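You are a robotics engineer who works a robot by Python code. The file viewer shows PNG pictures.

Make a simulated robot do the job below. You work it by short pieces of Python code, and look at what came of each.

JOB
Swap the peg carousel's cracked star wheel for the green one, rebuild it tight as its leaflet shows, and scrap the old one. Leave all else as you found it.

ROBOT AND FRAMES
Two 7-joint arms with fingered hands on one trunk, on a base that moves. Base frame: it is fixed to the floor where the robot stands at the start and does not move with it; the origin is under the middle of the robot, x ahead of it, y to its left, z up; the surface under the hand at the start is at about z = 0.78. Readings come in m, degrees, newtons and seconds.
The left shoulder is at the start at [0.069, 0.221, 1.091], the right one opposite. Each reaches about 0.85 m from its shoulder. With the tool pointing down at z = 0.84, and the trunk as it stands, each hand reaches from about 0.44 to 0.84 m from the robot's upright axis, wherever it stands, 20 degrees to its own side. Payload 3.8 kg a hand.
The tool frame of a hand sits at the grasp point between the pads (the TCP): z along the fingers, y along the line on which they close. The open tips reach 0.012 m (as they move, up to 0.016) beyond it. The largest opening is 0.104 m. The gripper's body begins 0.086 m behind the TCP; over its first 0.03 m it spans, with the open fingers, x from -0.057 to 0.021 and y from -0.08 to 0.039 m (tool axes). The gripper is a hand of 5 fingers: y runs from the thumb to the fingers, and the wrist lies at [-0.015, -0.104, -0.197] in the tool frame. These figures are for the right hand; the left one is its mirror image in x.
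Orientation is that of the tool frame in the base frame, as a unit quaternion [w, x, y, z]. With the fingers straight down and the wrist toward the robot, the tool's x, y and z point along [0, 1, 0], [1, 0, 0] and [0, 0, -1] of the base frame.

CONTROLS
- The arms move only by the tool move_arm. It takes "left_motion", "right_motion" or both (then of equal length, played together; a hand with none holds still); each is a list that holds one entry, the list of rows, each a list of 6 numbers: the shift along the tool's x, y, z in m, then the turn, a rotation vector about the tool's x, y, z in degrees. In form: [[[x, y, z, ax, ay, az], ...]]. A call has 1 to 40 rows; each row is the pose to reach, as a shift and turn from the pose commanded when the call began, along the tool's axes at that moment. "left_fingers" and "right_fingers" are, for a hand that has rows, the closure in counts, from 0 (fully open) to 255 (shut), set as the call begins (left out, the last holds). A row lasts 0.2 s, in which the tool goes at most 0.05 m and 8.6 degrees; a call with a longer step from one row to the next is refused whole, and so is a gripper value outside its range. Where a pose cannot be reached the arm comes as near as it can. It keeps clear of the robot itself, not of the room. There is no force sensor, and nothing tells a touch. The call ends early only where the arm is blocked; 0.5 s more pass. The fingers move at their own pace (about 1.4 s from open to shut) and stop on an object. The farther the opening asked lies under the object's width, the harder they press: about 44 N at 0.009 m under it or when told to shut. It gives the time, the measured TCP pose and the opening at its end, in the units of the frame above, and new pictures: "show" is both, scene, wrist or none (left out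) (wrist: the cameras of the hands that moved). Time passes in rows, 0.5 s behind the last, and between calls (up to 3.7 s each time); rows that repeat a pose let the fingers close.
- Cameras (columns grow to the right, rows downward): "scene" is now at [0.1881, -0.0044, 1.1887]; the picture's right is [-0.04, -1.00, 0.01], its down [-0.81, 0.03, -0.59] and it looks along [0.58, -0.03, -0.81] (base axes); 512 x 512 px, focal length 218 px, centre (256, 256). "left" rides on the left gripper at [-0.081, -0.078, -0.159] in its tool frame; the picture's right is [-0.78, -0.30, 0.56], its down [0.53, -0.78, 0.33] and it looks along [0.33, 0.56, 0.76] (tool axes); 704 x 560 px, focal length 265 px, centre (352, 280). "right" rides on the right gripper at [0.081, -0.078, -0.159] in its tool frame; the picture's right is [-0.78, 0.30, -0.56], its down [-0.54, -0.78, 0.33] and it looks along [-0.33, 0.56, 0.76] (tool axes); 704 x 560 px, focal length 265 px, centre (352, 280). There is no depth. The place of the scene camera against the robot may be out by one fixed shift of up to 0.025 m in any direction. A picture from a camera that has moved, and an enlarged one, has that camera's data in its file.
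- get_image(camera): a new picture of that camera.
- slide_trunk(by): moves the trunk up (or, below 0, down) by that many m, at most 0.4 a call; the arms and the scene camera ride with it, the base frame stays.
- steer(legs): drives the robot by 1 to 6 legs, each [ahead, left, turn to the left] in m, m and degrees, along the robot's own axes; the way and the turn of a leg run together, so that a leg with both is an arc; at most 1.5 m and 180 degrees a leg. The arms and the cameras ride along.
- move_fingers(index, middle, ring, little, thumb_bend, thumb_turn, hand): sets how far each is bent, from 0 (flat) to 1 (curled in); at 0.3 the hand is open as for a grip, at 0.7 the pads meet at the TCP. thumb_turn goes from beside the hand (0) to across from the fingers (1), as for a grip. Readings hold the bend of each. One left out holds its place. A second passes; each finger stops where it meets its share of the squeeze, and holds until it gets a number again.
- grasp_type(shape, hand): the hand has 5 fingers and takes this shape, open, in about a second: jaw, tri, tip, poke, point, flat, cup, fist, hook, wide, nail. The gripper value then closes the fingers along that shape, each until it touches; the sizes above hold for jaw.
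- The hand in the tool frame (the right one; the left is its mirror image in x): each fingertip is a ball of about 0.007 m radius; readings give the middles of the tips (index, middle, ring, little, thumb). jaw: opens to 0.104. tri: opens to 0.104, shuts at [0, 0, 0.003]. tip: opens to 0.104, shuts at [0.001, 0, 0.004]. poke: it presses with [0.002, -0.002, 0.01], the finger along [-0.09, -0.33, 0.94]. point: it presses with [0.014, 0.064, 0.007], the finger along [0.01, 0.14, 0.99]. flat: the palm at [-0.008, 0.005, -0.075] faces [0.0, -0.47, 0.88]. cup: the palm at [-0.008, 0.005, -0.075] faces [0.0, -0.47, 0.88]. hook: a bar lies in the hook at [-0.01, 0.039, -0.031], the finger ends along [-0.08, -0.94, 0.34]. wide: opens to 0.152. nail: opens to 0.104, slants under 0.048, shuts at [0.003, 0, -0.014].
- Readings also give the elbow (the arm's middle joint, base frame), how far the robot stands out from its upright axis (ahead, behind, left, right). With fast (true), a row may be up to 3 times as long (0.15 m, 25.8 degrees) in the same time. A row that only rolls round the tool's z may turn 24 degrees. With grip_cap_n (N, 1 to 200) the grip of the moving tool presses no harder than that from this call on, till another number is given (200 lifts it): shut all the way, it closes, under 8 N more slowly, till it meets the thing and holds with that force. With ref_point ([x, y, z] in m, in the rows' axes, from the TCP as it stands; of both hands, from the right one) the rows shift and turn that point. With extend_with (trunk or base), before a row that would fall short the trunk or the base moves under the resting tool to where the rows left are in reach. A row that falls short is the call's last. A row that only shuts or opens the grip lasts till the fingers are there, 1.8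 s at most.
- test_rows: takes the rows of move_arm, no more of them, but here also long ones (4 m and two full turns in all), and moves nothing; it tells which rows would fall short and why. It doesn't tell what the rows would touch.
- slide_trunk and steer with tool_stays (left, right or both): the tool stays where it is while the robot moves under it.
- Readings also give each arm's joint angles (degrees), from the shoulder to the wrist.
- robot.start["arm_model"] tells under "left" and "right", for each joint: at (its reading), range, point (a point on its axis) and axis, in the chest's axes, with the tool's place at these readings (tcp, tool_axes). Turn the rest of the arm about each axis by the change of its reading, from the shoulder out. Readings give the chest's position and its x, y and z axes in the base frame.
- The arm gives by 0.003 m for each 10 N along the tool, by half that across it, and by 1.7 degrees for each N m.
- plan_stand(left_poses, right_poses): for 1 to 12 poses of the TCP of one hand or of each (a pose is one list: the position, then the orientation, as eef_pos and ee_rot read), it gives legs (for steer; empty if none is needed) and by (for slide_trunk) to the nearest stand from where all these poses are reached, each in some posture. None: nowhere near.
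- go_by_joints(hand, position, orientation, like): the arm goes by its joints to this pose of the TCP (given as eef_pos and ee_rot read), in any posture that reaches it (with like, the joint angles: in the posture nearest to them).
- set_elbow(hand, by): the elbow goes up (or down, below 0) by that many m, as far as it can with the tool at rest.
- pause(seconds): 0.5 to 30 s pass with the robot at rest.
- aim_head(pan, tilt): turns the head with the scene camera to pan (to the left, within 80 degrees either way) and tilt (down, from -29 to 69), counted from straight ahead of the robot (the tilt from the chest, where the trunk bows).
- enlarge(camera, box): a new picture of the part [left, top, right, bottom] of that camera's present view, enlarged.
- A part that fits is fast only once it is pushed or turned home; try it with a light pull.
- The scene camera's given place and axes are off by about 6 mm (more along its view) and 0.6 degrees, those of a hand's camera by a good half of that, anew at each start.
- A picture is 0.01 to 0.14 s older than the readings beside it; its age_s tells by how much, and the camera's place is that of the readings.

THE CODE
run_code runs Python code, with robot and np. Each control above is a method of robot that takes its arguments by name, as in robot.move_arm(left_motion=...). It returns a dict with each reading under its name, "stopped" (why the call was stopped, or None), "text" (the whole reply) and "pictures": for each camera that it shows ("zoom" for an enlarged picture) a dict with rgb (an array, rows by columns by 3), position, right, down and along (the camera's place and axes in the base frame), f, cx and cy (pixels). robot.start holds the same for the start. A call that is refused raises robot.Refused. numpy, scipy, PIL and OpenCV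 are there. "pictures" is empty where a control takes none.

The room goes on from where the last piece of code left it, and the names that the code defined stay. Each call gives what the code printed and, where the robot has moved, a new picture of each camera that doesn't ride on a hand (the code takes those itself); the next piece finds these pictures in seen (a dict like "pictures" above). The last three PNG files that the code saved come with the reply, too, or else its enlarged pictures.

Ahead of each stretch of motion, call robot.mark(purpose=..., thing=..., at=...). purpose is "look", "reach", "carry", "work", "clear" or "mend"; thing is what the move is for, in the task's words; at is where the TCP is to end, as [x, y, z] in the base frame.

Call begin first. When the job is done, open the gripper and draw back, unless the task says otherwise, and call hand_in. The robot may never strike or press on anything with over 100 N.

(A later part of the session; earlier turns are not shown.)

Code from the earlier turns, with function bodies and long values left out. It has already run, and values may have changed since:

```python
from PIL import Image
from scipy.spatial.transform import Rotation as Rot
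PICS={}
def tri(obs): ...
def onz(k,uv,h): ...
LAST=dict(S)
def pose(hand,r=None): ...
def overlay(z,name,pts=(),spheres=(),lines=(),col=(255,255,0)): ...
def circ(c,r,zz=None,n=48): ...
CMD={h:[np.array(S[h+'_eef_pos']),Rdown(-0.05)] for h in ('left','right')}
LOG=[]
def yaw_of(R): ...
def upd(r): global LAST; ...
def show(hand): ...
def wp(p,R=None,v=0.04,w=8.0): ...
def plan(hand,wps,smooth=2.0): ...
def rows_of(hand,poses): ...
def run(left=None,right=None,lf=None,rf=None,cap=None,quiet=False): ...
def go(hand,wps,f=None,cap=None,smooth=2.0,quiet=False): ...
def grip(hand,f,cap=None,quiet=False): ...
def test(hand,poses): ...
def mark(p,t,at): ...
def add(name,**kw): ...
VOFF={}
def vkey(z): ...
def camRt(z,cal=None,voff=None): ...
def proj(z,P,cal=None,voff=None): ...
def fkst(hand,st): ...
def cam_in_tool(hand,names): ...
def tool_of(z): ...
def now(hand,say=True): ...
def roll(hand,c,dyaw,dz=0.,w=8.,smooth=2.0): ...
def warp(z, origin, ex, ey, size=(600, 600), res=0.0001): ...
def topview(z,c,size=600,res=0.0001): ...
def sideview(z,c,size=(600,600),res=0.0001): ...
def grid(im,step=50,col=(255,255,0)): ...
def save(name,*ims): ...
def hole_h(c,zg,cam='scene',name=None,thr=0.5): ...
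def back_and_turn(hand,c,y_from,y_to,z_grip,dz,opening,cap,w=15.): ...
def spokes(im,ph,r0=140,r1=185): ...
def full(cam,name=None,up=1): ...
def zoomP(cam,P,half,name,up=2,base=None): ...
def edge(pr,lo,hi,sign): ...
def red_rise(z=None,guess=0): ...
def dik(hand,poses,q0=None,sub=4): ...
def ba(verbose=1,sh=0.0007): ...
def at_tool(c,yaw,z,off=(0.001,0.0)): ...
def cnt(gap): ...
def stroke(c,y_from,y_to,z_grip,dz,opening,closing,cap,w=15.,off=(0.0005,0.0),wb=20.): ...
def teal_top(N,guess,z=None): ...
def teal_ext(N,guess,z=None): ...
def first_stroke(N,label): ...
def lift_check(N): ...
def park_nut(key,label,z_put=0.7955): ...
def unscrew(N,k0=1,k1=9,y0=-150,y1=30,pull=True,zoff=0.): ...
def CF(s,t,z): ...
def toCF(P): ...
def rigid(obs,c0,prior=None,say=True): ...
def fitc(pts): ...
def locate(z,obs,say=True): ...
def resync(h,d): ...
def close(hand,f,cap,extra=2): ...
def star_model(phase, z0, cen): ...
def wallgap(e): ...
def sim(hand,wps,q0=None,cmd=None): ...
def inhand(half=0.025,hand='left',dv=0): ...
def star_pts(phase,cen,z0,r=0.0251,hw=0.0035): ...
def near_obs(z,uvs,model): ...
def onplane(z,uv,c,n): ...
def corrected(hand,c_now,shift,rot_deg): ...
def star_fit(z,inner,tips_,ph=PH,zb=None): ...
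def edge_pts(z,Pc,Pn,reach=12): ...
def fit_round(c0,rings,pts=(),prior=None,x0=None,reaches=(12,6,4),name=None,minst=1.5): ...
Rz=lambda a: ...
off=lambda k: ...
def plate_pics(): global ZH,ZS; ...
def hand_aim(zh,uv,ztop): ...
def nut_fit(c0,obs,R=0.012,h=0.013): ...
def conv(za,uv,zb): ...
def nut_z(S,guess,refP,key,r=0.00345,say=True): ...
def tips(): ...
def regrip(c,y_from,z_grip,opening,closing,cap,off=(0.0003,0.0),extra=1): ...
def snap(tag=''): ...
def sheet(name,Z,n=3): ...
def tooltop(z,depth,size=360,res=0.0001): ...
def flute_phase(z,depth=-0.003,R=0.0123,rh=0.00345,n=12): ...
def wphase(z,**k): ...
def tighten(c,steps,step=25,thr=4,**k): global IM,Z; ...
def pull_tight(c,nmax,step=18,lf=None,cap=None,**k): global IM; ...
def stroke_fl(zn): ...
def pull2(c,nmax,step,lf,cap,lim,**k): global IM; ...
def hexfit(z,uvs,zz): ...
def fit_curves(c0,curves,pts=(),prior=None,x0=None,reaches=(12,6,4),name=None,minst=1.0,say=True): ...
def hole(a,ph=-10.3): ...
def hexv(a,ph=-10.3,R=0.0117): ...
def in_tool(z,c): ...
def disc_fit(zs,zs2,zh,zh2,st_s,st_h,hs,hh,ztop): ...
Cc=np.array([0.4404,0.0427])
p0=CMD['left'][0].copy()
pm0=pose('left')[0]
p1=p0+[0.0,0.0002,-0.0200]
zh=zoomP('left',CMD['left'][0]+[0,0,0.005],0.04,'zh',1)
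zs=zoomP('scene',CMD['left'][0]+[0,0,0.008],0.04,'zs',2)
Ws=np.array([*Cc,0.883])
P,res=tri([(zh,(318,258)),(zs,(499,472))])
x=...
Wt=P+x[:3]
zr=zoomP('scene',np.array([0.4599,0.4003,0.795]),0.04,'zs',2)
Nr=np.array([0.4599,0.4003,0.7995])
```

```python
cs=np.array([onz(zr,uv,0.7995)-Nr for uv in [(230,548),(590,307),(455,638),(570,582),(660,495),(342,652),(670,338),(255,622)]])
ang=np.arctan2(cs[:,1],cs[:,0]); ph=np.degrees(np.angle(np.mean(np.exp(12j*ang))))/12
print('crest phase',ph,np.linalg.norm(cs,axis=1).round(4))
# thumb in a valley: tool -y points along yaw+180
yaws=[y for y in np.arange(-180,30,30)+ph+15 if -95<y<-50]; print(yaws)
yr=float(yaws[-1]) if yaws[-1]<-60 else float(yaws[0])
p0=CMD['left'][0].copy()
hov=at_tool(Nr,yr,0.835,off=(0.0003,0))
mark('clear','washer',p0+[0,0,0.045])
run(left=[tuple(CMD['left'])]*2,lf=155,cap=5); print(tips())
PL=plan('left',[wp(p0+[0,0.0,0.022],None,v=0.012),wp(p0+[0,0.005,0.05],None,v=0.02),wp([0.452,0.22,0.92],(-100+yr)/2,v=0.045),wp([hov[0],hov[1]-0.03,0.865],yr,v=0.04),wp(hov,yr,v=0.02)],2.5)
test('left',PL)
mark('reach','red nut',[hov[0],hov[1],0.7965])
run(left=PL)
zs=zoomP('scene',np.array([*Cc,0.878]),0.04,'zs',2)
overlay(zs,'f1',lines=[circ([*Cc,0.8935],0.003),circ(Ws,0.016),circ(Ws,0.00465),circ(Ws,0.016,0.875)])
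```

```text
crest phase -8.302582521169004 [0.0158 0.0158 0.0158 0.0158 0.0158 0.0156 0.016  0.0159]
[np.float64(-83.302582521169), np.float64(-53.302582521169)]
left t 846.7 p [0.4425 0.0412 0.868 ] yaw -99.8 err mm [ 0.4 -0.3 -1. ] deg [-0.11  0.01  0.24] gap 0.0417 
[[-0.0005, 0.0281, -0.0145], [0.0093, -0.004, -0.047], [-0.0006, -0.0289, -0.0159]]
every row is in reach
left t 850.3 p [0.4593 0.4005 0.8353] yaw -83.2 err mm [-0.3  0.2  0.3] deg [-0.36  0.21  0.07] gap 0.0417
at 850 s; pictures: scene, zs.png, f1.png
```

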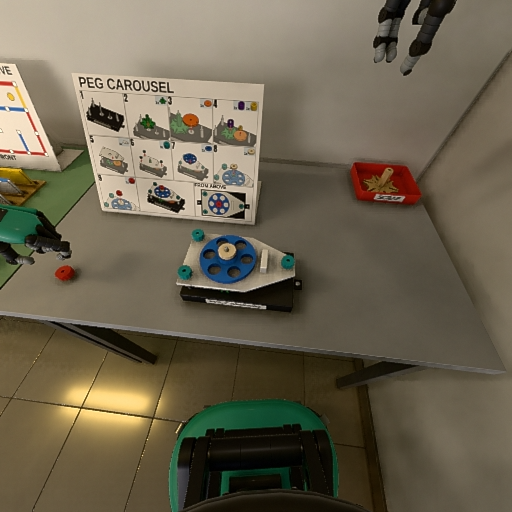

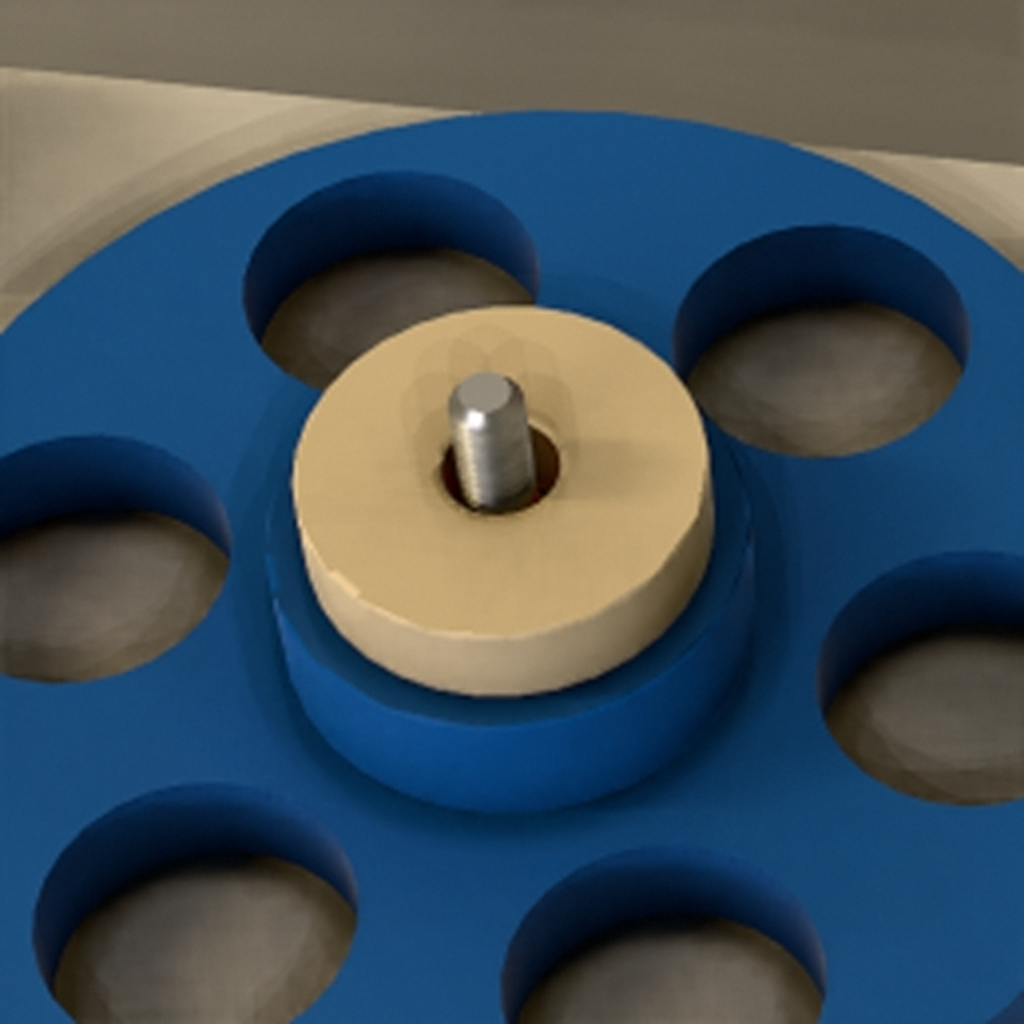

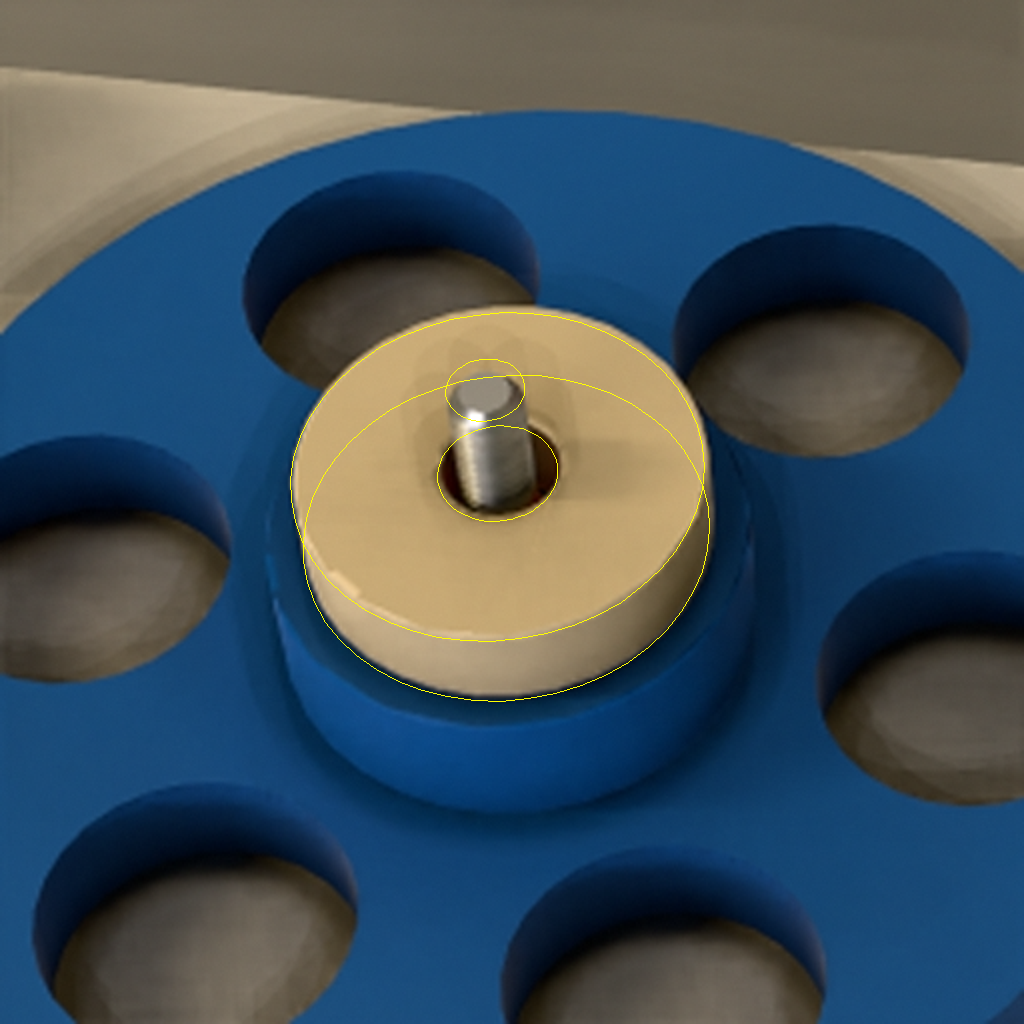

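```python
for k in ['s5','s6','s7','s8','s9','w0','w1','s_wash','s10']:
    z=PICS[k]; print(k,z['cam'],z['rgb'].shape,round(z['f']),np.round(z['position'],4),proj(z,np.array([*Cc,0.883])).round(0))
c0=np.array([*Cc,0.883])
ims=[grid(sideview(z,c0,(500,600))) for z in (PICS['s8'],PICS['s9'],zs)]
save('a',*ims)
```

```text
s5 scene (512, 512, 3) 2477 [ 0.1883 -0.0041  1.1882] [541. 668.]
s6 scene (512, 512, 3) 2477 [ 0.189  -0.004   1.1864] [518. 584.]
s7 scene (512, 512, 3) 2477 [ 0.1893 -0.0044  1.1865] [525. 586.]
s8 scene (512, 512, 3) 2477 [ 0.1896 -0.0043  1.1848] [523. 547.]
s9 scene (512, 512, 3) 2534 [ 0.1865 -0.0044  1.1923] [534. 603.]
w0 left (560, 704, 3) 1596 [0.3735 0.1337 1.0433] [349. 281.]
w1 left (560, 704, 3) 1596 [0.3744 0.1323 1.0709] [456. 318.]
s_wash scene (512, 512, 3) 2027 [ 0.1871 -0.0044  1.1907] [3804.  136.]
s10 scene (512, 512, 3) 1770 [ 0.1871 -0.0044  1.1907] [501. 428.]
at 850 s; pictures: a.png
```

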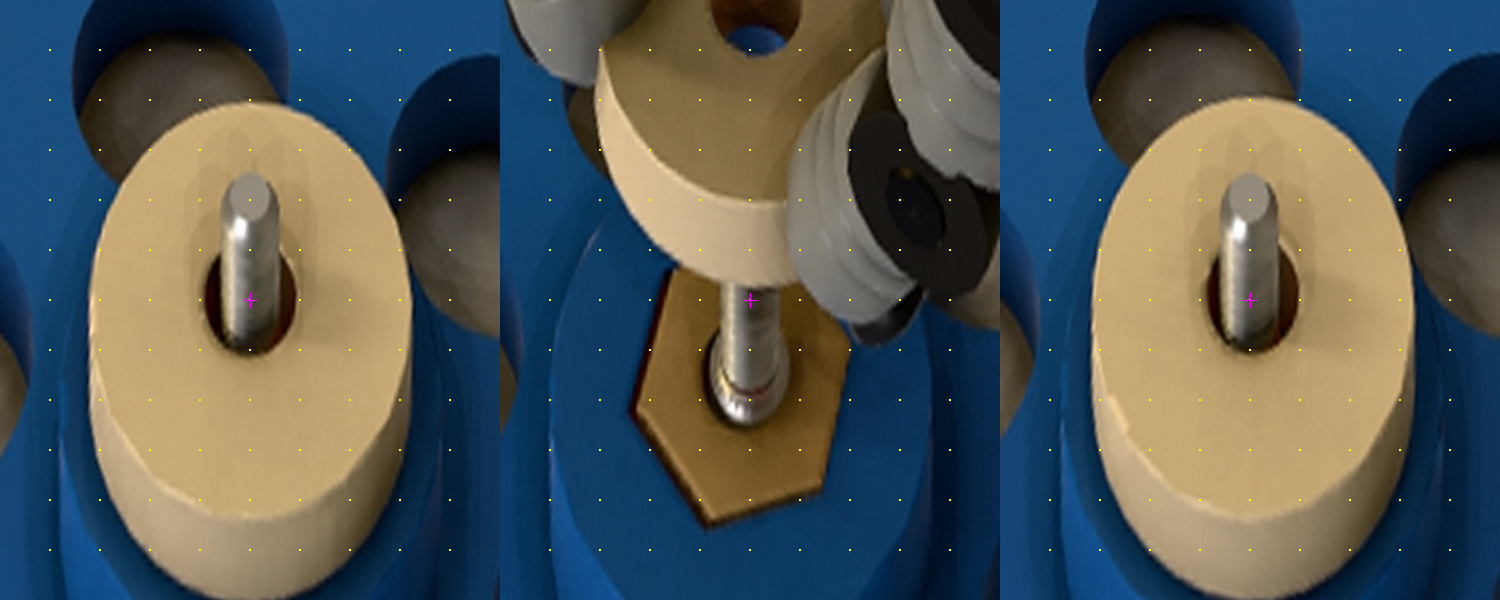

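```python
PICS['s_washer_back']=zs
upd(robot.grasp_type(shape='tri',hand='left')); print(LAST['left_finger_gap'],tips())
zh=zoomP('left',Nr,0.04,'zh',1)
overlay(zh,'f0',pts=[Nr],lines=[circ(Nr,0.016),circ(Nr,0.00345)])
for i in range(10,27):
    h,c,L=LOG[i]; print(i,np.round(c[0],4),round(yaw_of(c[1])),L['left_finger_gap'],np.array(L['left_fingertips'])[[0,1,4]].round(4).tolist())
```

```text
0.0951 [[-0.0078, 0.0581, 0.0022], [0.0088, 0.0565, 0.0044], [-0.0009, -0.0569, 0.0022]]
10 [0.4417 0.0417 0.901 ] 30 0.0208 [[-0.0086, 0.0175, 0.0035], [0.0096, 0.018, 0.0039], [0.001, -0.0198, 0.0031]]
11 [0.4397 0.0433 0.9006] -150 0.0499 [[-0.0097, 0.0317, 0.0044], [0.0089, 0.032, 0.0037], [0.0004, -0.0341, 0.0035]]
12 [0.4417 0.0417 0.9026] 30 0.0209 [[-0.009, 0.0162, 0.0037], [0.0103, 0.0172, 0.0048], [0.0, -0.0209, 0.0025]]
13 [0.4397 0.0433 0.9012] -150 0.0504 [[-0.0087, 0.0321, 0.0039], [0.0084, 0.0322, 0.0041], [0.0005, -0.0334, 0.003]]
14 [0.4417 0.0417 0.9032] 30 0.0226 [[-0.0085, 0.0173, 0.0034], [0.0091, 0.0177, 0.0045], [0.0013, -0.0205, 0.0027]]
15 [0.4397 0.0433 0.9018] -150 0.0497 [[-0.0077, 0.0316, 0.0034], [0.009, 0.0322, 0.0046], [0.0001, -0.0333, 0.0033]]
16 [0.4417 0.0417 0.9038] 30 0.0215 [[-0.0087, 0.0181, 0.0038], [0.0084, 0.0179, 0.0043], [0.0006, -0.0202, 0.0029]]
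17 [0.4397 0.0433 0.902 ] -150 0.0502 [[-0.0086, 0.0318, 0.0039], [0.0088, 0.0332, 0.0045], [0.0, -0.0321, 0.0037]]
18 [0.4417 0.0417 0.904 ] 30 0.0207 [[-0.0106, 0.0163, 0.004], [0.0102, 0.018, 0.0038], [-0.0001, -0.0203, 0.0023]]
19 [0.4397 0.0433 0.9027] -150 0.05 [[-0.009, 0.0322, 0.0045], [0.0089, 0.0322, 0.0041], [-0.0001, -0.0341, 0.003]]
20 [0.4417 0.0417 0.9052] 30 0.0212 [[-0.009, 0.0173, 0.0043], [0.0092, 0.0177, 0.0037], [0.0005, -0.0213, 0.003]]
21 [0.4397 0.0433 0.9032] -150 0.0496 [[-0.009, 0.0321, 0.0048], [0.0084, 0.0319, 0.0038], [0.0002, -0.0323, 0.003]]
22 [0.4417 0.0417 0.9057] 30 0.0201 [[-0.009, 0.0166, 0.0036], [0.0097, 0.0168, 0.0023], [-0.0004, -0.0211, 0.0032]]
23 [0.4417 0.0417 0.9097] 30 0.0201 [[-0.009, 0.0166, 0.0036], [0.0097, 0.0168, 0.0023], [-0.0004, -0.0211, 0.0032]]
24 [0.46  0.4   0.806] -20 0.0201 [[-0.009, 0.0166, 0.0036], [0.009, 0.0178, 0.005], [-0.0004, -0.0211, 0.0032]]
25 [0.46   0.4    0.7985] -20 0.0196 [[-0.009, 0.0166, 0.0036], [0.009, 0.0178, 0.005], [-0.0004, -0.0211, 0.0032]]
26 [0.46   0.4    0.7955] -20 0.0196 [[-0.009, 0.0166, 0.0036], [0.009, 0.0178, 0.005], [-0.0004, -0.0211, 0.0032]]
at 851 s; pictures: scene, zh.png, f0.png
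```

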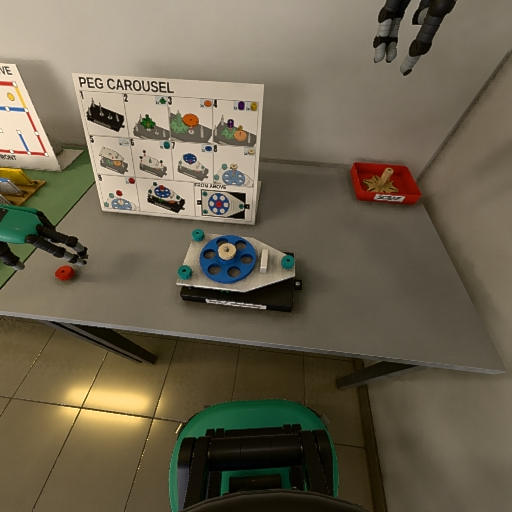

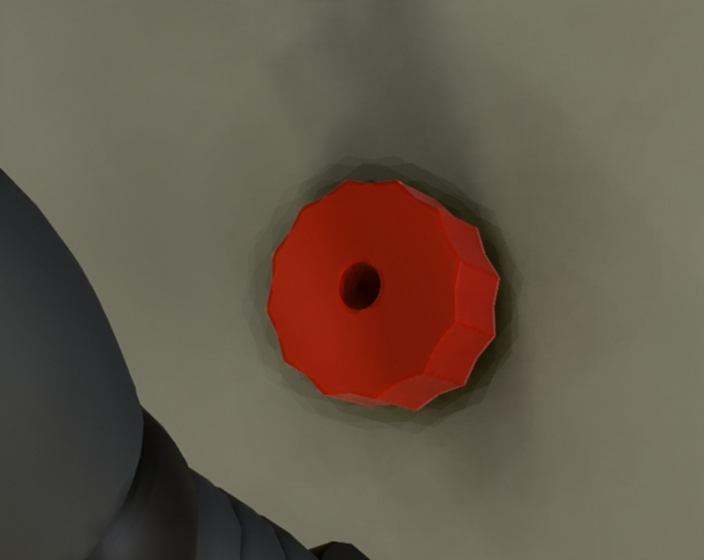

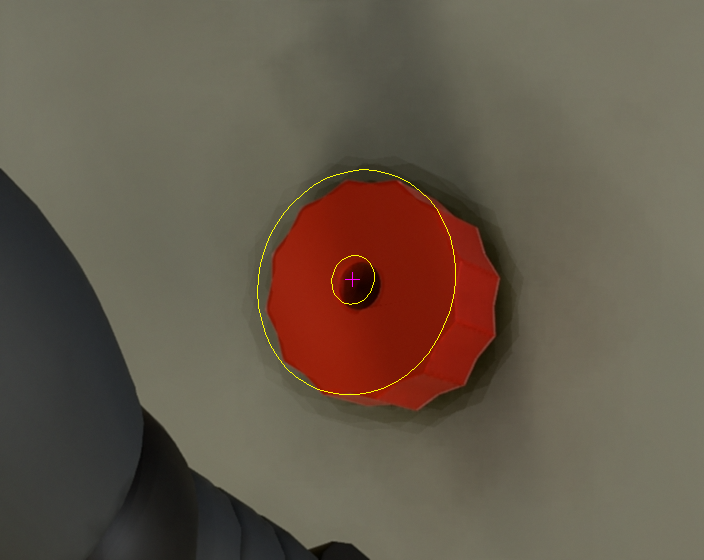

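```python
aim=hand_aim(zh,(360,286),0.7995); print(aim.round(4),tri([(zh,(360,286)),(zr,(463,476))]))
cxy=0.65*aim+0.35*Nr[:2]
tgt=at_tool(cxy,yr,0.7968,off=(0.0003,-0.0005)); print(tgt.round(4))
mark('reach','red nut',tgt)
go('left',[wp([tgt[0],tgt[1],0.815],None,v=0.008),wp(tgt,None,v=0.006)],f=132,cap=15,smooth=1.5)
close('left',210,14,extra=1)
zh=zoomP('left',Nr,0.04,'zh',1)
zs=zoomP('scene',Nr,0.045,'zs',2)
```

```text
[0.46   0.4011] (array([0.46  , 0.4011, 0.7986]), [0.5, 0.5])
[0.4597 0.4003 0.7968]
left t 853.2 p [0.4587 0.4011 0.7964] yaw -83.3 err mm [-1.   0.8 -0.4] deg [-0.25  0.33 -0.05] gap 0.0502 
left t 854.7 p [0.4587 0.4011 0.7965] yaw -83.2 err mm [-1.   0.8 -0.3] deg [-0.24  0.22  0.07] gap 0.0263 
  tips [[-0.0093, 0.0192, 0.0041], [0.0086, 0.0207, 0.004], [0.0002, -0.019, 0.0015]]
at 855 s; pictures: scene, zh.png, zs.png
```

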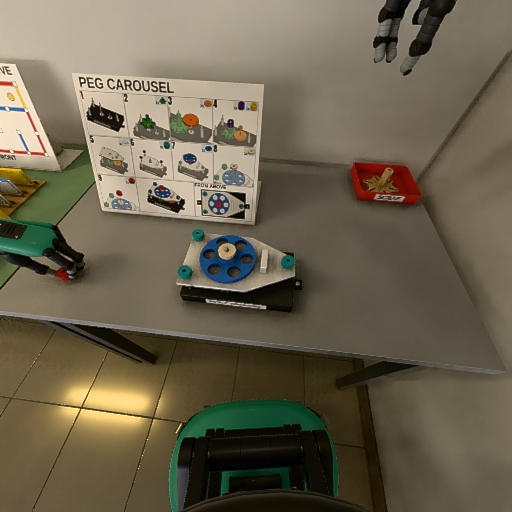

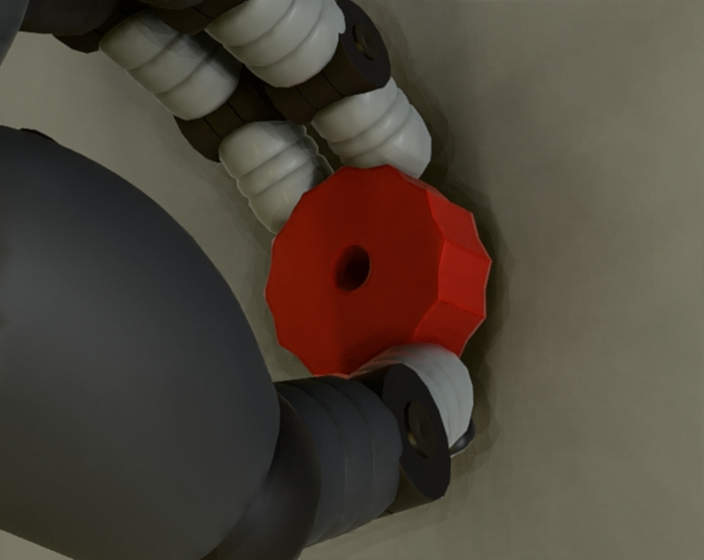

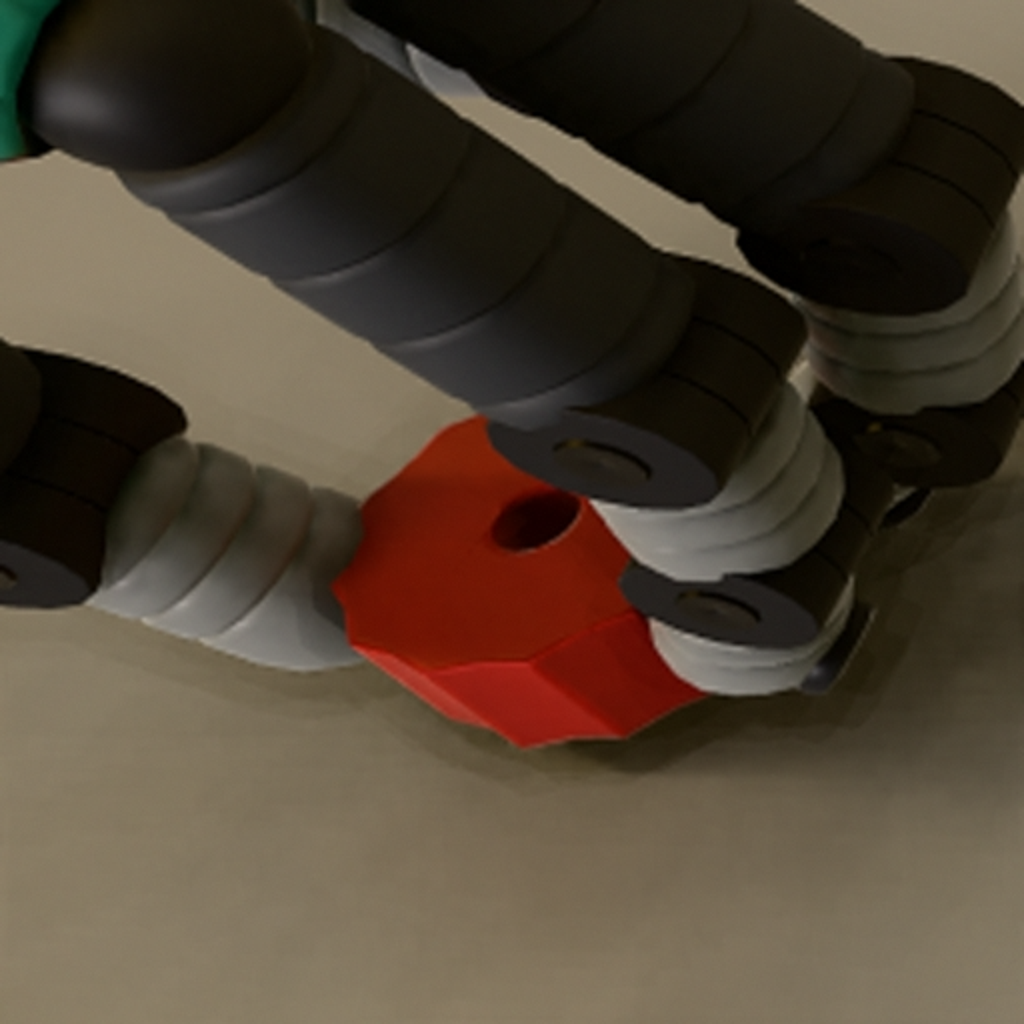

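```python
P,res=tri([(zh,(351,268)),(zs,(536,520))]); ih=in_tool(zh,P); print(P.round(4),res,ih)
tgt=at_tool(Cc,-100,0.9135,off=(ih[0]/1000,ih[1]/1000)); tgt[1]-=0.001
p0=CMD['left'][0].copy()
W=[wp(p0+[0,0,0.02],None,v=0.012),wp([0.456,0.36,0.88],-86,v=0.035),wp([0.450,0.24,0.935],-92,v=0.042),wp([tgt[0]+0.001,tgt[1]+0.02,0.937],-99,v=0.038),wp([tgt[0],tgt[1],0.926],-100,v=0.015),wp(tgt,-100,v=0.007)]
PL=plan('left',W,2.5); print(len(PL)); test('left',PL)
mark('carry','red nut',tgt)
run(left=PL); print(tips())
zh=zoomP('left',CMD['left'][0]+[0,0,-0.008],0.04,'zh',1)
zs=zoomP('scene',CMD['left'][0]+[0,0,-0.012],0.04,'zs',2)
```

```text
[0.4599 0.3984 0.7993] [0.2, 0.2] [ 1.4  2.1 -2.7]
18
every row is in reach
left t 858.8 p [0.44   0.0452 0.9127] yaw -100.0 err mm [ 0.6  1.2 -0.8] deg [ 0.1  -0.12  0.02] gap 0.0263 
[[-0.0093, 0.0192, 0.0041], [0.0086, 0.0207, 0.004], [0.0002, -0.019, 0.0015]]
at 859 s; pictures: scene, zh.png, zs.png
```

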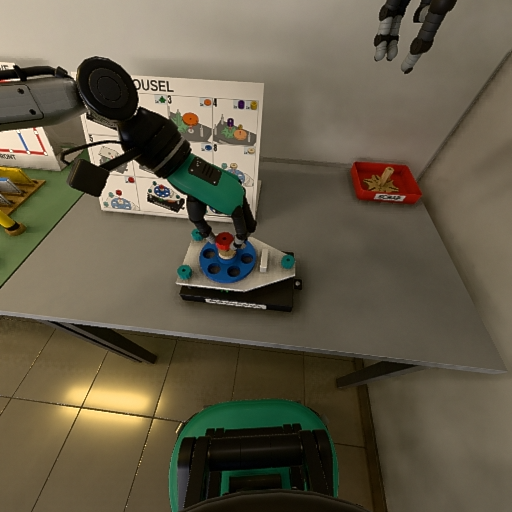

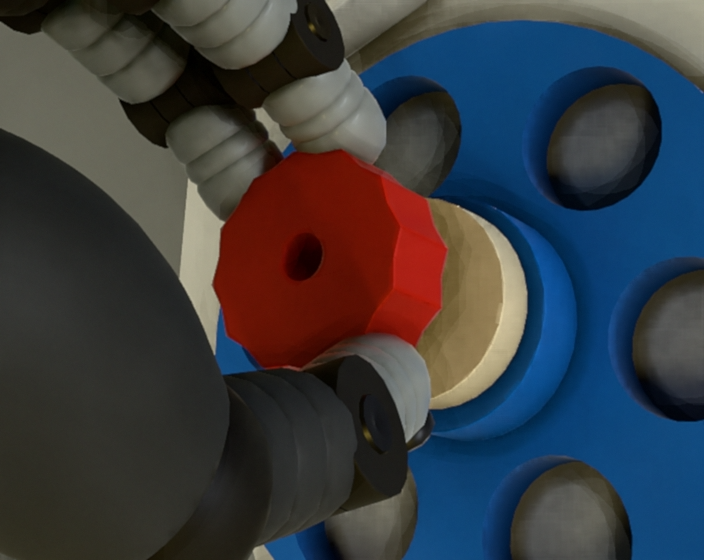

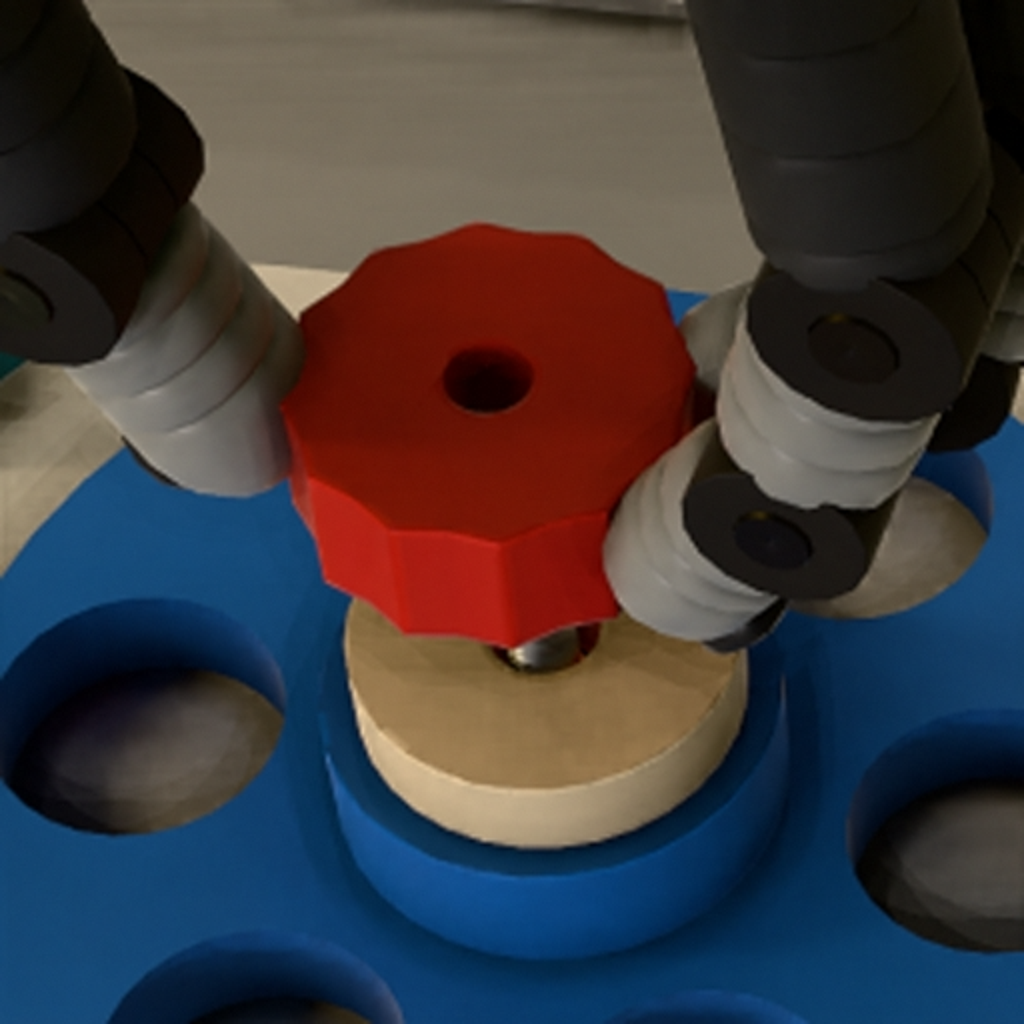

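```python
def tie(zh,zs,name=None):
    """tie the hand picture to the scene picture by the washer and the disc holes"""
    pr=(np.zeros(6),np.array([.003,.003,.00003,.0005,.0005,.0005]))
    c=np.array([*Cc,0.8832])
    xs=fit_round(c,[(zs,0.016,0,110,250)],prior=pr,reaches=(14,8,4))
    VOFF.pop(vkey(zh),None)
    xh=fit_round(c,[(zh,0.016,0,125,255)],prior=pr,reaches=(14,8,4),name=name)
    uv=proj(zh,c+xh[:3]); locate(zh,[(c+xs[:3],uv)]); return xs
xs=tie(zh,zs,'g')
obs=[(zh,'c',(304,257)),(zs,'c',(488,379))]+[(zs,'t',uv) for uv in [(478,222),(578,236),(661,284),(695,372),(499,543),(392,531),(310,480),(281,408),(299,315),(375,251)]]+[(zs,'b',uv) for uv in [(511,646),(406,633),(326,581),(615,617)]]+[(zh,'t',uv) for uv in [(214,285),(221,229),(252,180),(296,152),(341,150),(381,177),(400,226),(394,286),(228,336)]]+[(zh,'b',uv) for uv in [(447,248),(441,307),(429,198)]]
c0=np.array([*Cc,0.916])
x=nut_fit(c0,obs,R=0.0159,h=0.013)
top=c0+x[:3]; ax=Rot.from_rotvec([x[3],x[4],0]).as_matrix()[:,2]; bot=top-0.0185*ax
print('bottom',bot.round(4),'off stud mm',((bot[:2]-Cc)*1000).round(2),in_tool(zh,top))
```

```text
shift mm [ 0.53 -0.33  0.  ] rot deg [-0.  0.  0.] sd [0.12 0.16 0.03] [0.03 0.03 0.03] rms 0.21 n 30
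shift mm [-1.68  1.56  0.  ] rot deg [-0.  0.  0.] sd [0.07 0.13 0.03] [0.03 0.03 0.03] rms 0.77 n 27
cam corr [ 1.73 -1.22  1.21] rms 1.11 true-cmd [ 1.76 -1.57 -0.15] [ 0.08 -0.15 -0.04]
top [0.4399 0.0432 0.9206] tilt [1.27 0.68] sd [0.54 0.49] phase 5.1 R,h [15.5 12.5] rms 6.04
bottom [0.4396 0.0436 0.9021] off stud mm [-0.75  0.89] [ 0.5  0.4 -8.4]
at 859 s; pictures: g0.png
```

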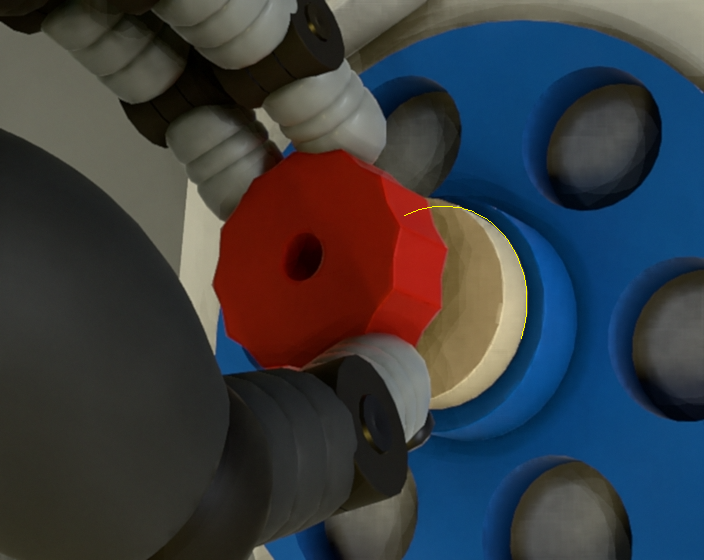

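```python
VOFF.pop(vkey(zh),None)
c=np.array([*Cc,0.8832])
for uv in [(440,200),(470,215),(495,252),(502,300),(488,350),(455,385)]:
    d=onz(zh,uv,0.8832)-c; print(np.degrees(np.arctan2(d[1],d[0])).round(0)%360,np.linalg.norm(d).round(4))
def tie(zh,zs,name=None,ah=(95,215)):
    pr=(np.zeros(6),np.array([.003,.003,.00003,.0005,.0005,.0005]))
    c=np.array([*Cc,0.8832])
    xs=fit_round(c,[(zs,0.016,0,110,250),(zs,0.016,-0.008,125,240)],prior=pr,reaches=(10,6,4))
    VOFF.pop(vkey(zh),None)
    xh=fit_round(c,[(zh,0.016,0,*ah),(zh,0.016,-0.008,ah[0]+5,ah[1]-25)],prior=pr,x0=xs,reaches=(10,6,4),name=name)
    uv=proj(zh,c+xh[:3]); locate(zh,[(c+xs[:3],uv)]); return xs
xs=tie(zh,zs,'g')
x=nut_fit(c0,obs,R=0.0159,h=0.013)
top=c0+x[:3]; ax=Rot.from_rotvec([x[3],x[4],0]).as_matrix()[:,2]; bot=top-0.0185*ax
print('bottom',bot.round(4),'off stud mm',((bot[:2]-Cc)*1000).round(2),in_tool(zh,top))
a=x[6]+np.arange(12)*np.pi/6; Q=Rot.from_rotvec([x[3],x[4],0]).as_matrix()
cor=[top+Q@np.array([x[7]*np.cos(t),x[7]*np.sin(t),d]) for t in a for d in (0,-x[8])]
overlay(zh,'f0',pts=cor+[top]); overlay(zs,'f1',pts=cor+[top])
```

```text
224.0 0.017
203.0 0.0162
175.0 0.015
145.0 0.0142
114.0 0.0139
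83.0 0.0138
shift mm [ 0.48 -0.29  0.  ] rot deg [0. 0. 0.] sd [0.09 0.12 0.03] [0.03 0.03 0.03] rms 0.2 n 53
shift mm [ 0.43 -2.16  0.  ] rot deg [0. 0. 0.] sd [0.06 0.07 0.03] [0.03 0.03 0.03] rms 0.44 n 47
cam corr [ 0.29  1.47 -0.67] rms 0.74 true-cmd [ 0.32  1.11 -2.02] [ 0.08 -0.15 -0.04]
top [0.4398 0.0438 0.9156] tilt [ 1.54 -0.24] sd [0.45 0.41] phase 5.3 R,h [15.77 12.47] rms 0.82
bottom [0.4399 0.0443 0.8971] off stud mm [-0.5   1.59] [ 0.4 -0.2 -3.4]
at 859 s; pictures: g0.png, f0.png, f1.png
```

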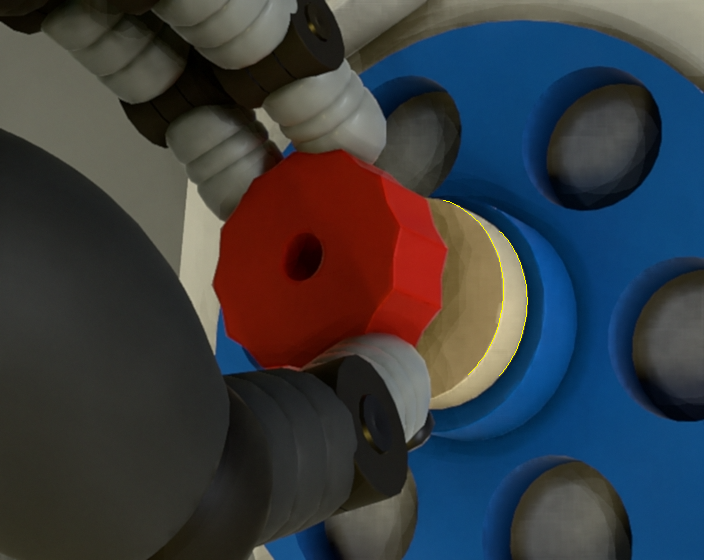

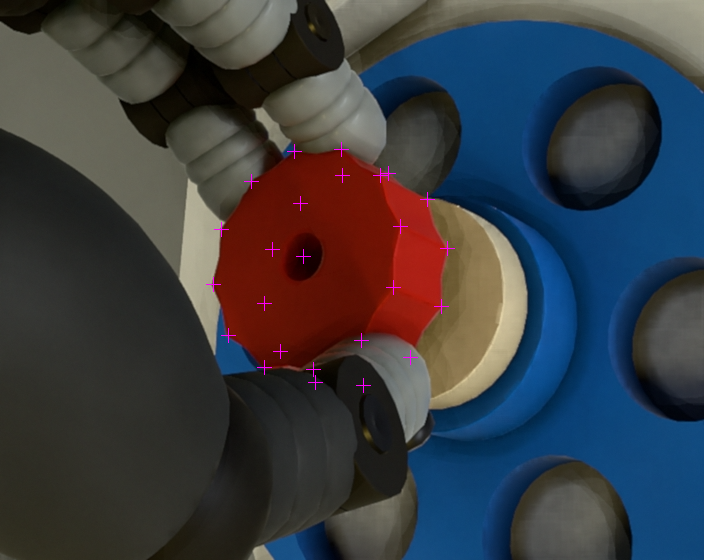

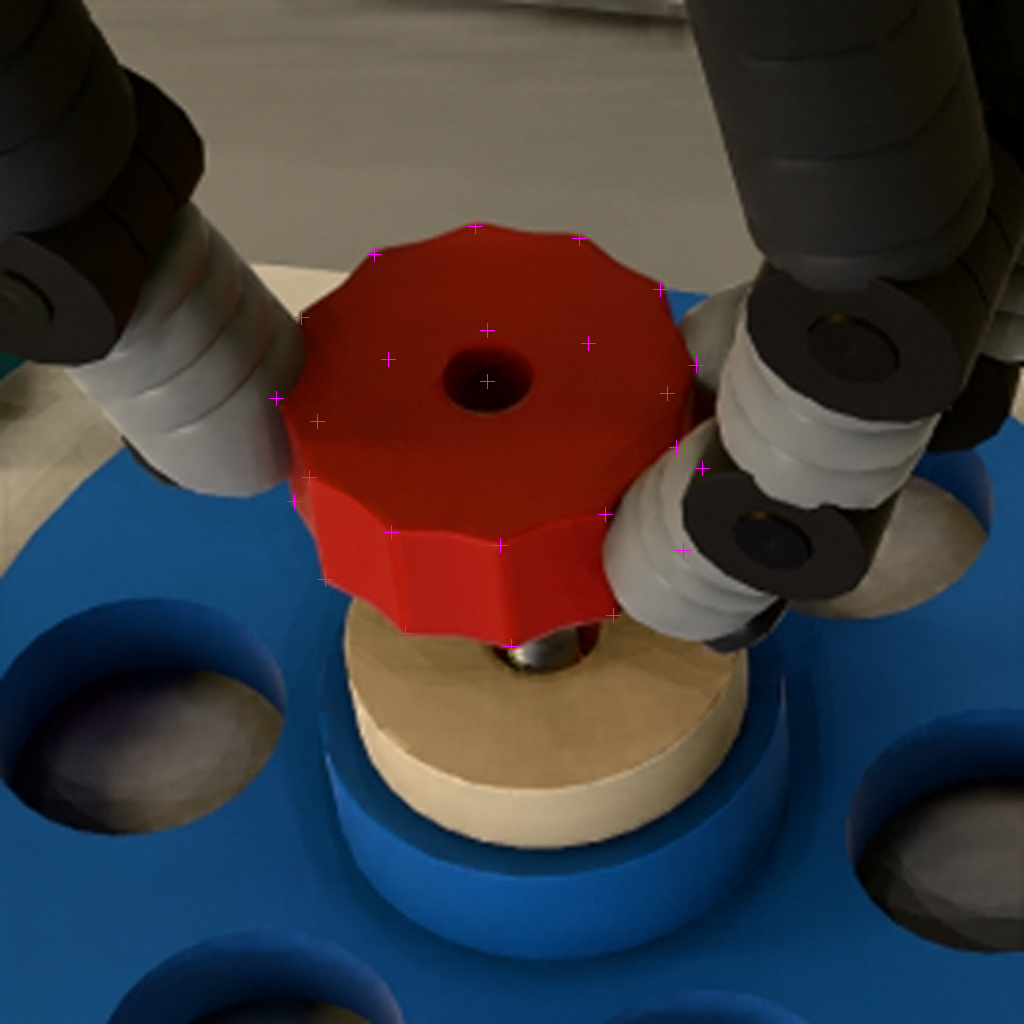

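```python
pm0=pose('left')[0]
p1,R1=corrected('left',bot,[0.0003,-0.0008,-0.001],[-1.2,0.2,0])
mark('carry','red nut',p1+[0,0,-0.0062])
go('left',[wp(p1,R1,v=0.001,w=1.0),wp(p1+[0,0,-0.0062],R1,v=0.002)],smooth=1.0)
print('moved',((pose('left')[0]-pm0)*1000).round(1),tips())
zh=zoomP('left',CMD['left'][0]+[0,0,-0.008],0.04,'zh',1)
zs=zoomP('scene',CMD['left'][0]+[0,0,-0.008],0.04,'zs',2)
```

```text
left t 860.3 p [0.4404 0.0437 0.9062] yaw -99.9 err mm [ 0.7  0.1 -0.1] deg [-0.07 -0.2   0.13] gap 0.0263 
moved [ 0.4 -1.5 -6.5] [[-0.0093, 0.0192, 0.0041], [0.0086, 0.0207, 0.004], [0.0002, -0.019, 0.0015]]
at 860 s; pictures: scene, zh.png, zs.png
```

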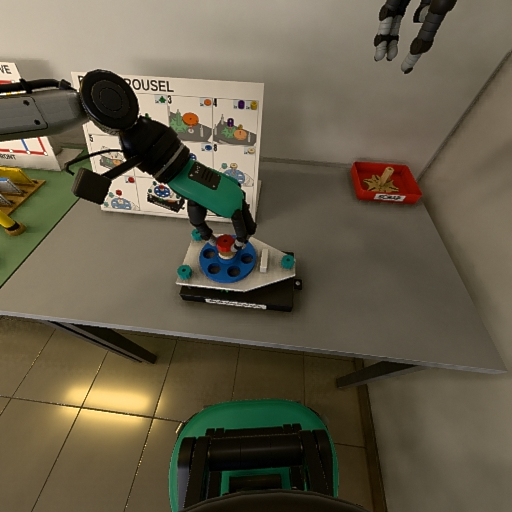

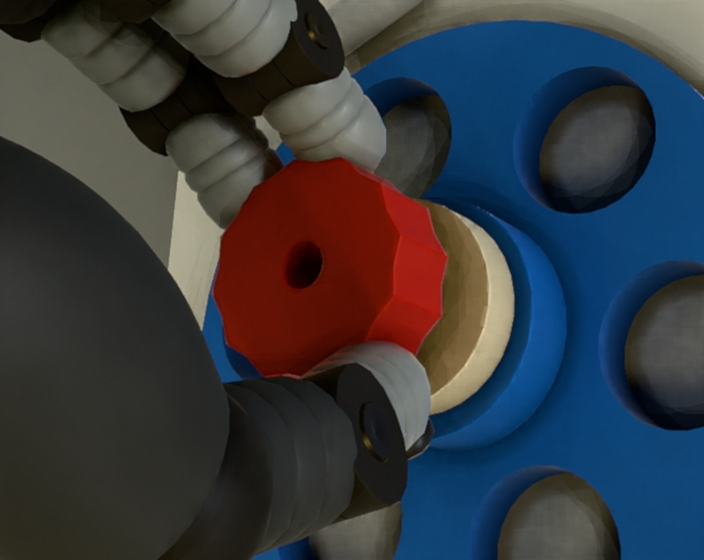

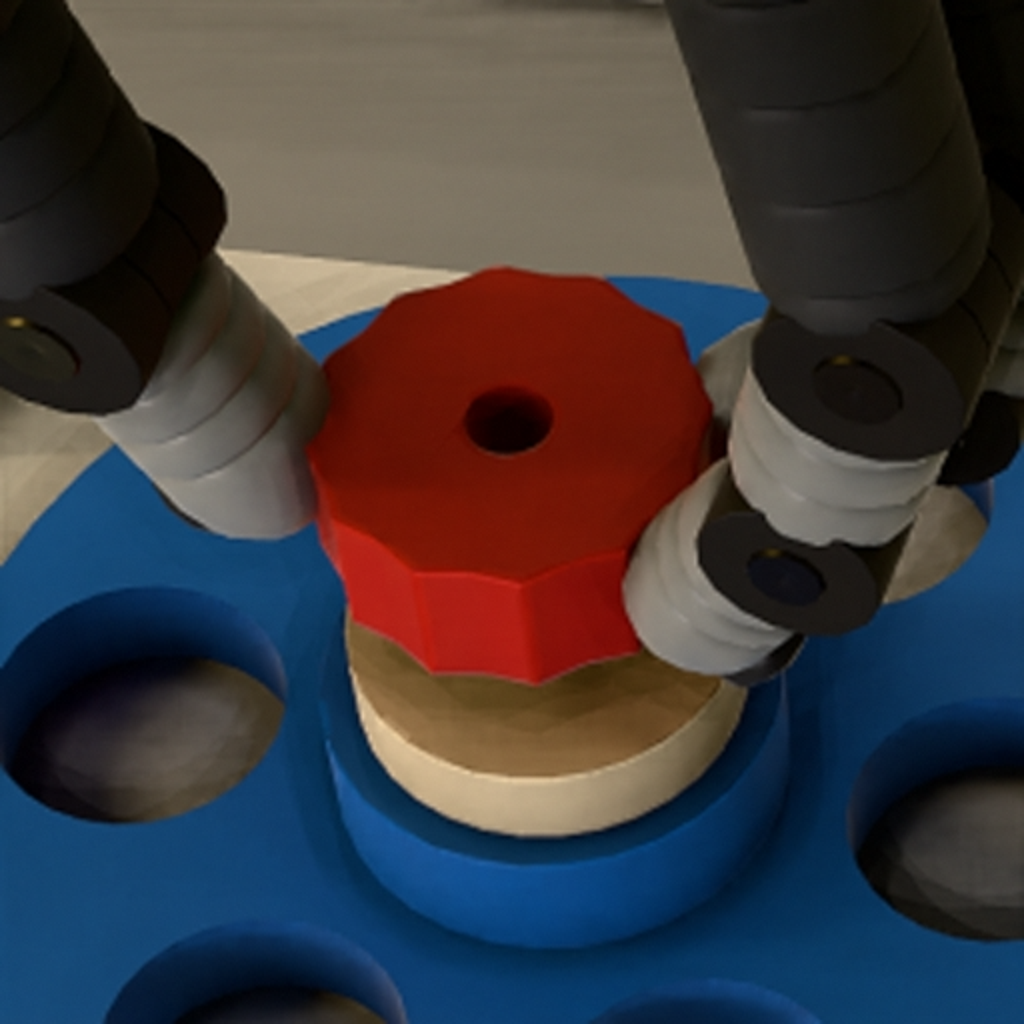

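```python
xs=tie(zh,zs)
obs=[(zh,'c',(303,264)),(zs,'c',(508,420))]+[(zs,'t',uv) for uv in [(501,265),(598,277),(679,326),(712,410),(522,583),(415,573),(334,522),(305,450),(322,360),(398,296)]]+[(zs,'b',uv) for uv in [(535,684),(431,673),(351,621)]]+[(zh,'t',uv) for uv in [(213,292),(221,237),(252,188),(295,160),(341,158),(381,185),(400,234),(394,294),(227,344)]]+[(zh,'b',uv) for uv in [(447,256),(441,315),(428,207)]]
x=nut_fit(c0,obs,R=0.0159,h=0.0125)
top=c0+x[:3]; ax=Rot.from_rotvec([x[3],x[4],0]).as_matrix()[:,2]; bot=top-0.0185*ax
print('bottom',bot.round(4),'off stud mm',((bot[:2]-Cc)*1000).round(2),in_tool(zh,top))
print('cmd in tool of stud',(CMD['left'][1].T@(np.array([*Cc,CMD['left'][0][2]])-CMD['left'][0])*1000).round(2))
for i in list(range(213,232)):
    h,c,L=LOG[i]; print(i,np.round(c[0],4),round(yaw_of(c[1])),L['left_finger_gap'],np.round(L['left_eef_pos'][2]-c[0][2],4))
```

```text
shift mm [ 0.42 -0.34  0.  ] rot deg [0. 0. 0.] sd [0.08 0.11 0.03] [0.03 0.03 0.03] rms 0.12 n 54
shift mm [ 0.58 -0.56  0.  ] rot deg [0. 0. 0.] sd [0.06 0.07 0.03] [0.03 0.03 0.03] rms 0.42 n 47
cam corr [-0.11  0.15 -0.12] rms 0.1 true-cmd [ 0.56  0.98 -1.61] [ 0.03 -0.13  0.04]
top [0.4407 0.0429 0.9083] tilt [ 0.35 -0.25] sd [0.44 0.39] phase 5.4 R,h [15.83 12.58] rms 0.71
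bottom [0.4407 0.043  0.8898] off stud mm [0.34 0.31] [ 0.5  1.5 -3.4]
cmd in tool of stud [0.8  0.73 0.02]
213 [0.4402 0.2791 0.7968] -88 0.0362 -0.0005
214 [0.4402 0.2791 0.7968] -88 0.0178 -0.0004
215 [0.4959 0.1045 0.888 ] -88 0.0192 -0.0013
216 [0.4962 0.1051 0.875 ] -88 0.0184 0.0
217 [0.4955 0.1046 0.8722] 30 0.0178 0.0013
218 [0.4965 0.1048 0.8702] -150 0.0199 0.0004
219 [0.4962 0.1044 0.8714] 30 0.0349 0.0004
220 [0.4959 0.1049 0.8705] -150 0.018 0.0002
221 [0.4962 0.1044 0.8709] 30 0.0345 0.0002
222 [0.4959 0.1049 0.87  ] -150 0.0195 -0.0005
223 [0.4962 0.1044 0.8704] 30 0.0348 0.0005
224 [0.4959 0.1049 0.8695] -150 0.0183 0.0008
225 [0.4962 0.1044 0.8699] 30 0.0345 -0.0001
226 [0.4959 0.1049 0.869 ] -150 0.0181 -0.0007
227 [0.4962 0.1044 0.8694] 30 0.0346 0.0009
228 [0.4959 0.1049 0.8685] -150 0.0201 -0.0002
229 [0.4962 0.1044 0.8689] 30 0.0328 -0.0005
230 [0.4959 0.1049 0.868 ] -150 0.0181 -0.001
231 [0.4962 0.1044 0.8684] 30 0.032 -0.0007
at 860 s; pictures: none, as the robot has not moved
```

```python
mark('work','red nut',[Cc[0],Cc[1],0.902])
y0=yaw_of(CMD['left'][1])
PL=roll('left',Cc,30-y0,-0.003,w=20); test('left',PL)
run(left=PL); Z=[snap('back')]
run(left=roll('left',Cc,-180,-0.0016,w=15)); Z.append(snap('first'))
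zh=inhand(0.03); Image.fromarray(zh['rgb']).save('zh.png')
zs=zoomP('scene',np.array([*Cc,0.897]),0.04,'zs',2)
T=np.array([*Cc,0.9057]); overlay(zs,'f1',lines=[circ(T,0.00345),circ(T,0.0159)])
```

```text
every row is in reach
left t 862.6 p [0.4404 0.043  0.9047] yaw 30.0 err mm [0.2 1.4 1.4] deg [-0.34 -0.3  -0.01] gap 0.0262 
back 30.0 lag 0.0 0.0262 [[-0.0092, 0.0191, 0.0023], [0.0091, 0.0192, 0.0026], [0.001, -0.0208, 0.0029]]
left t 865.8 p [0.4419 0.0423 0.9037] yaw -149.9 err mm [ 1.3 -1.5  2. ] deg [-0.47 -0.42  0.1 ] gap 0.0272 
first -150.0 lag 0.09 0.0272 [[-0.0092, 0.0191, 0.0023], [0.0091, 0.0192, 0.0026], [0.0002, -0.0209, 0.0022]]
at 866 s; pictures: scene, zh.png, zs.png, f1.png
```

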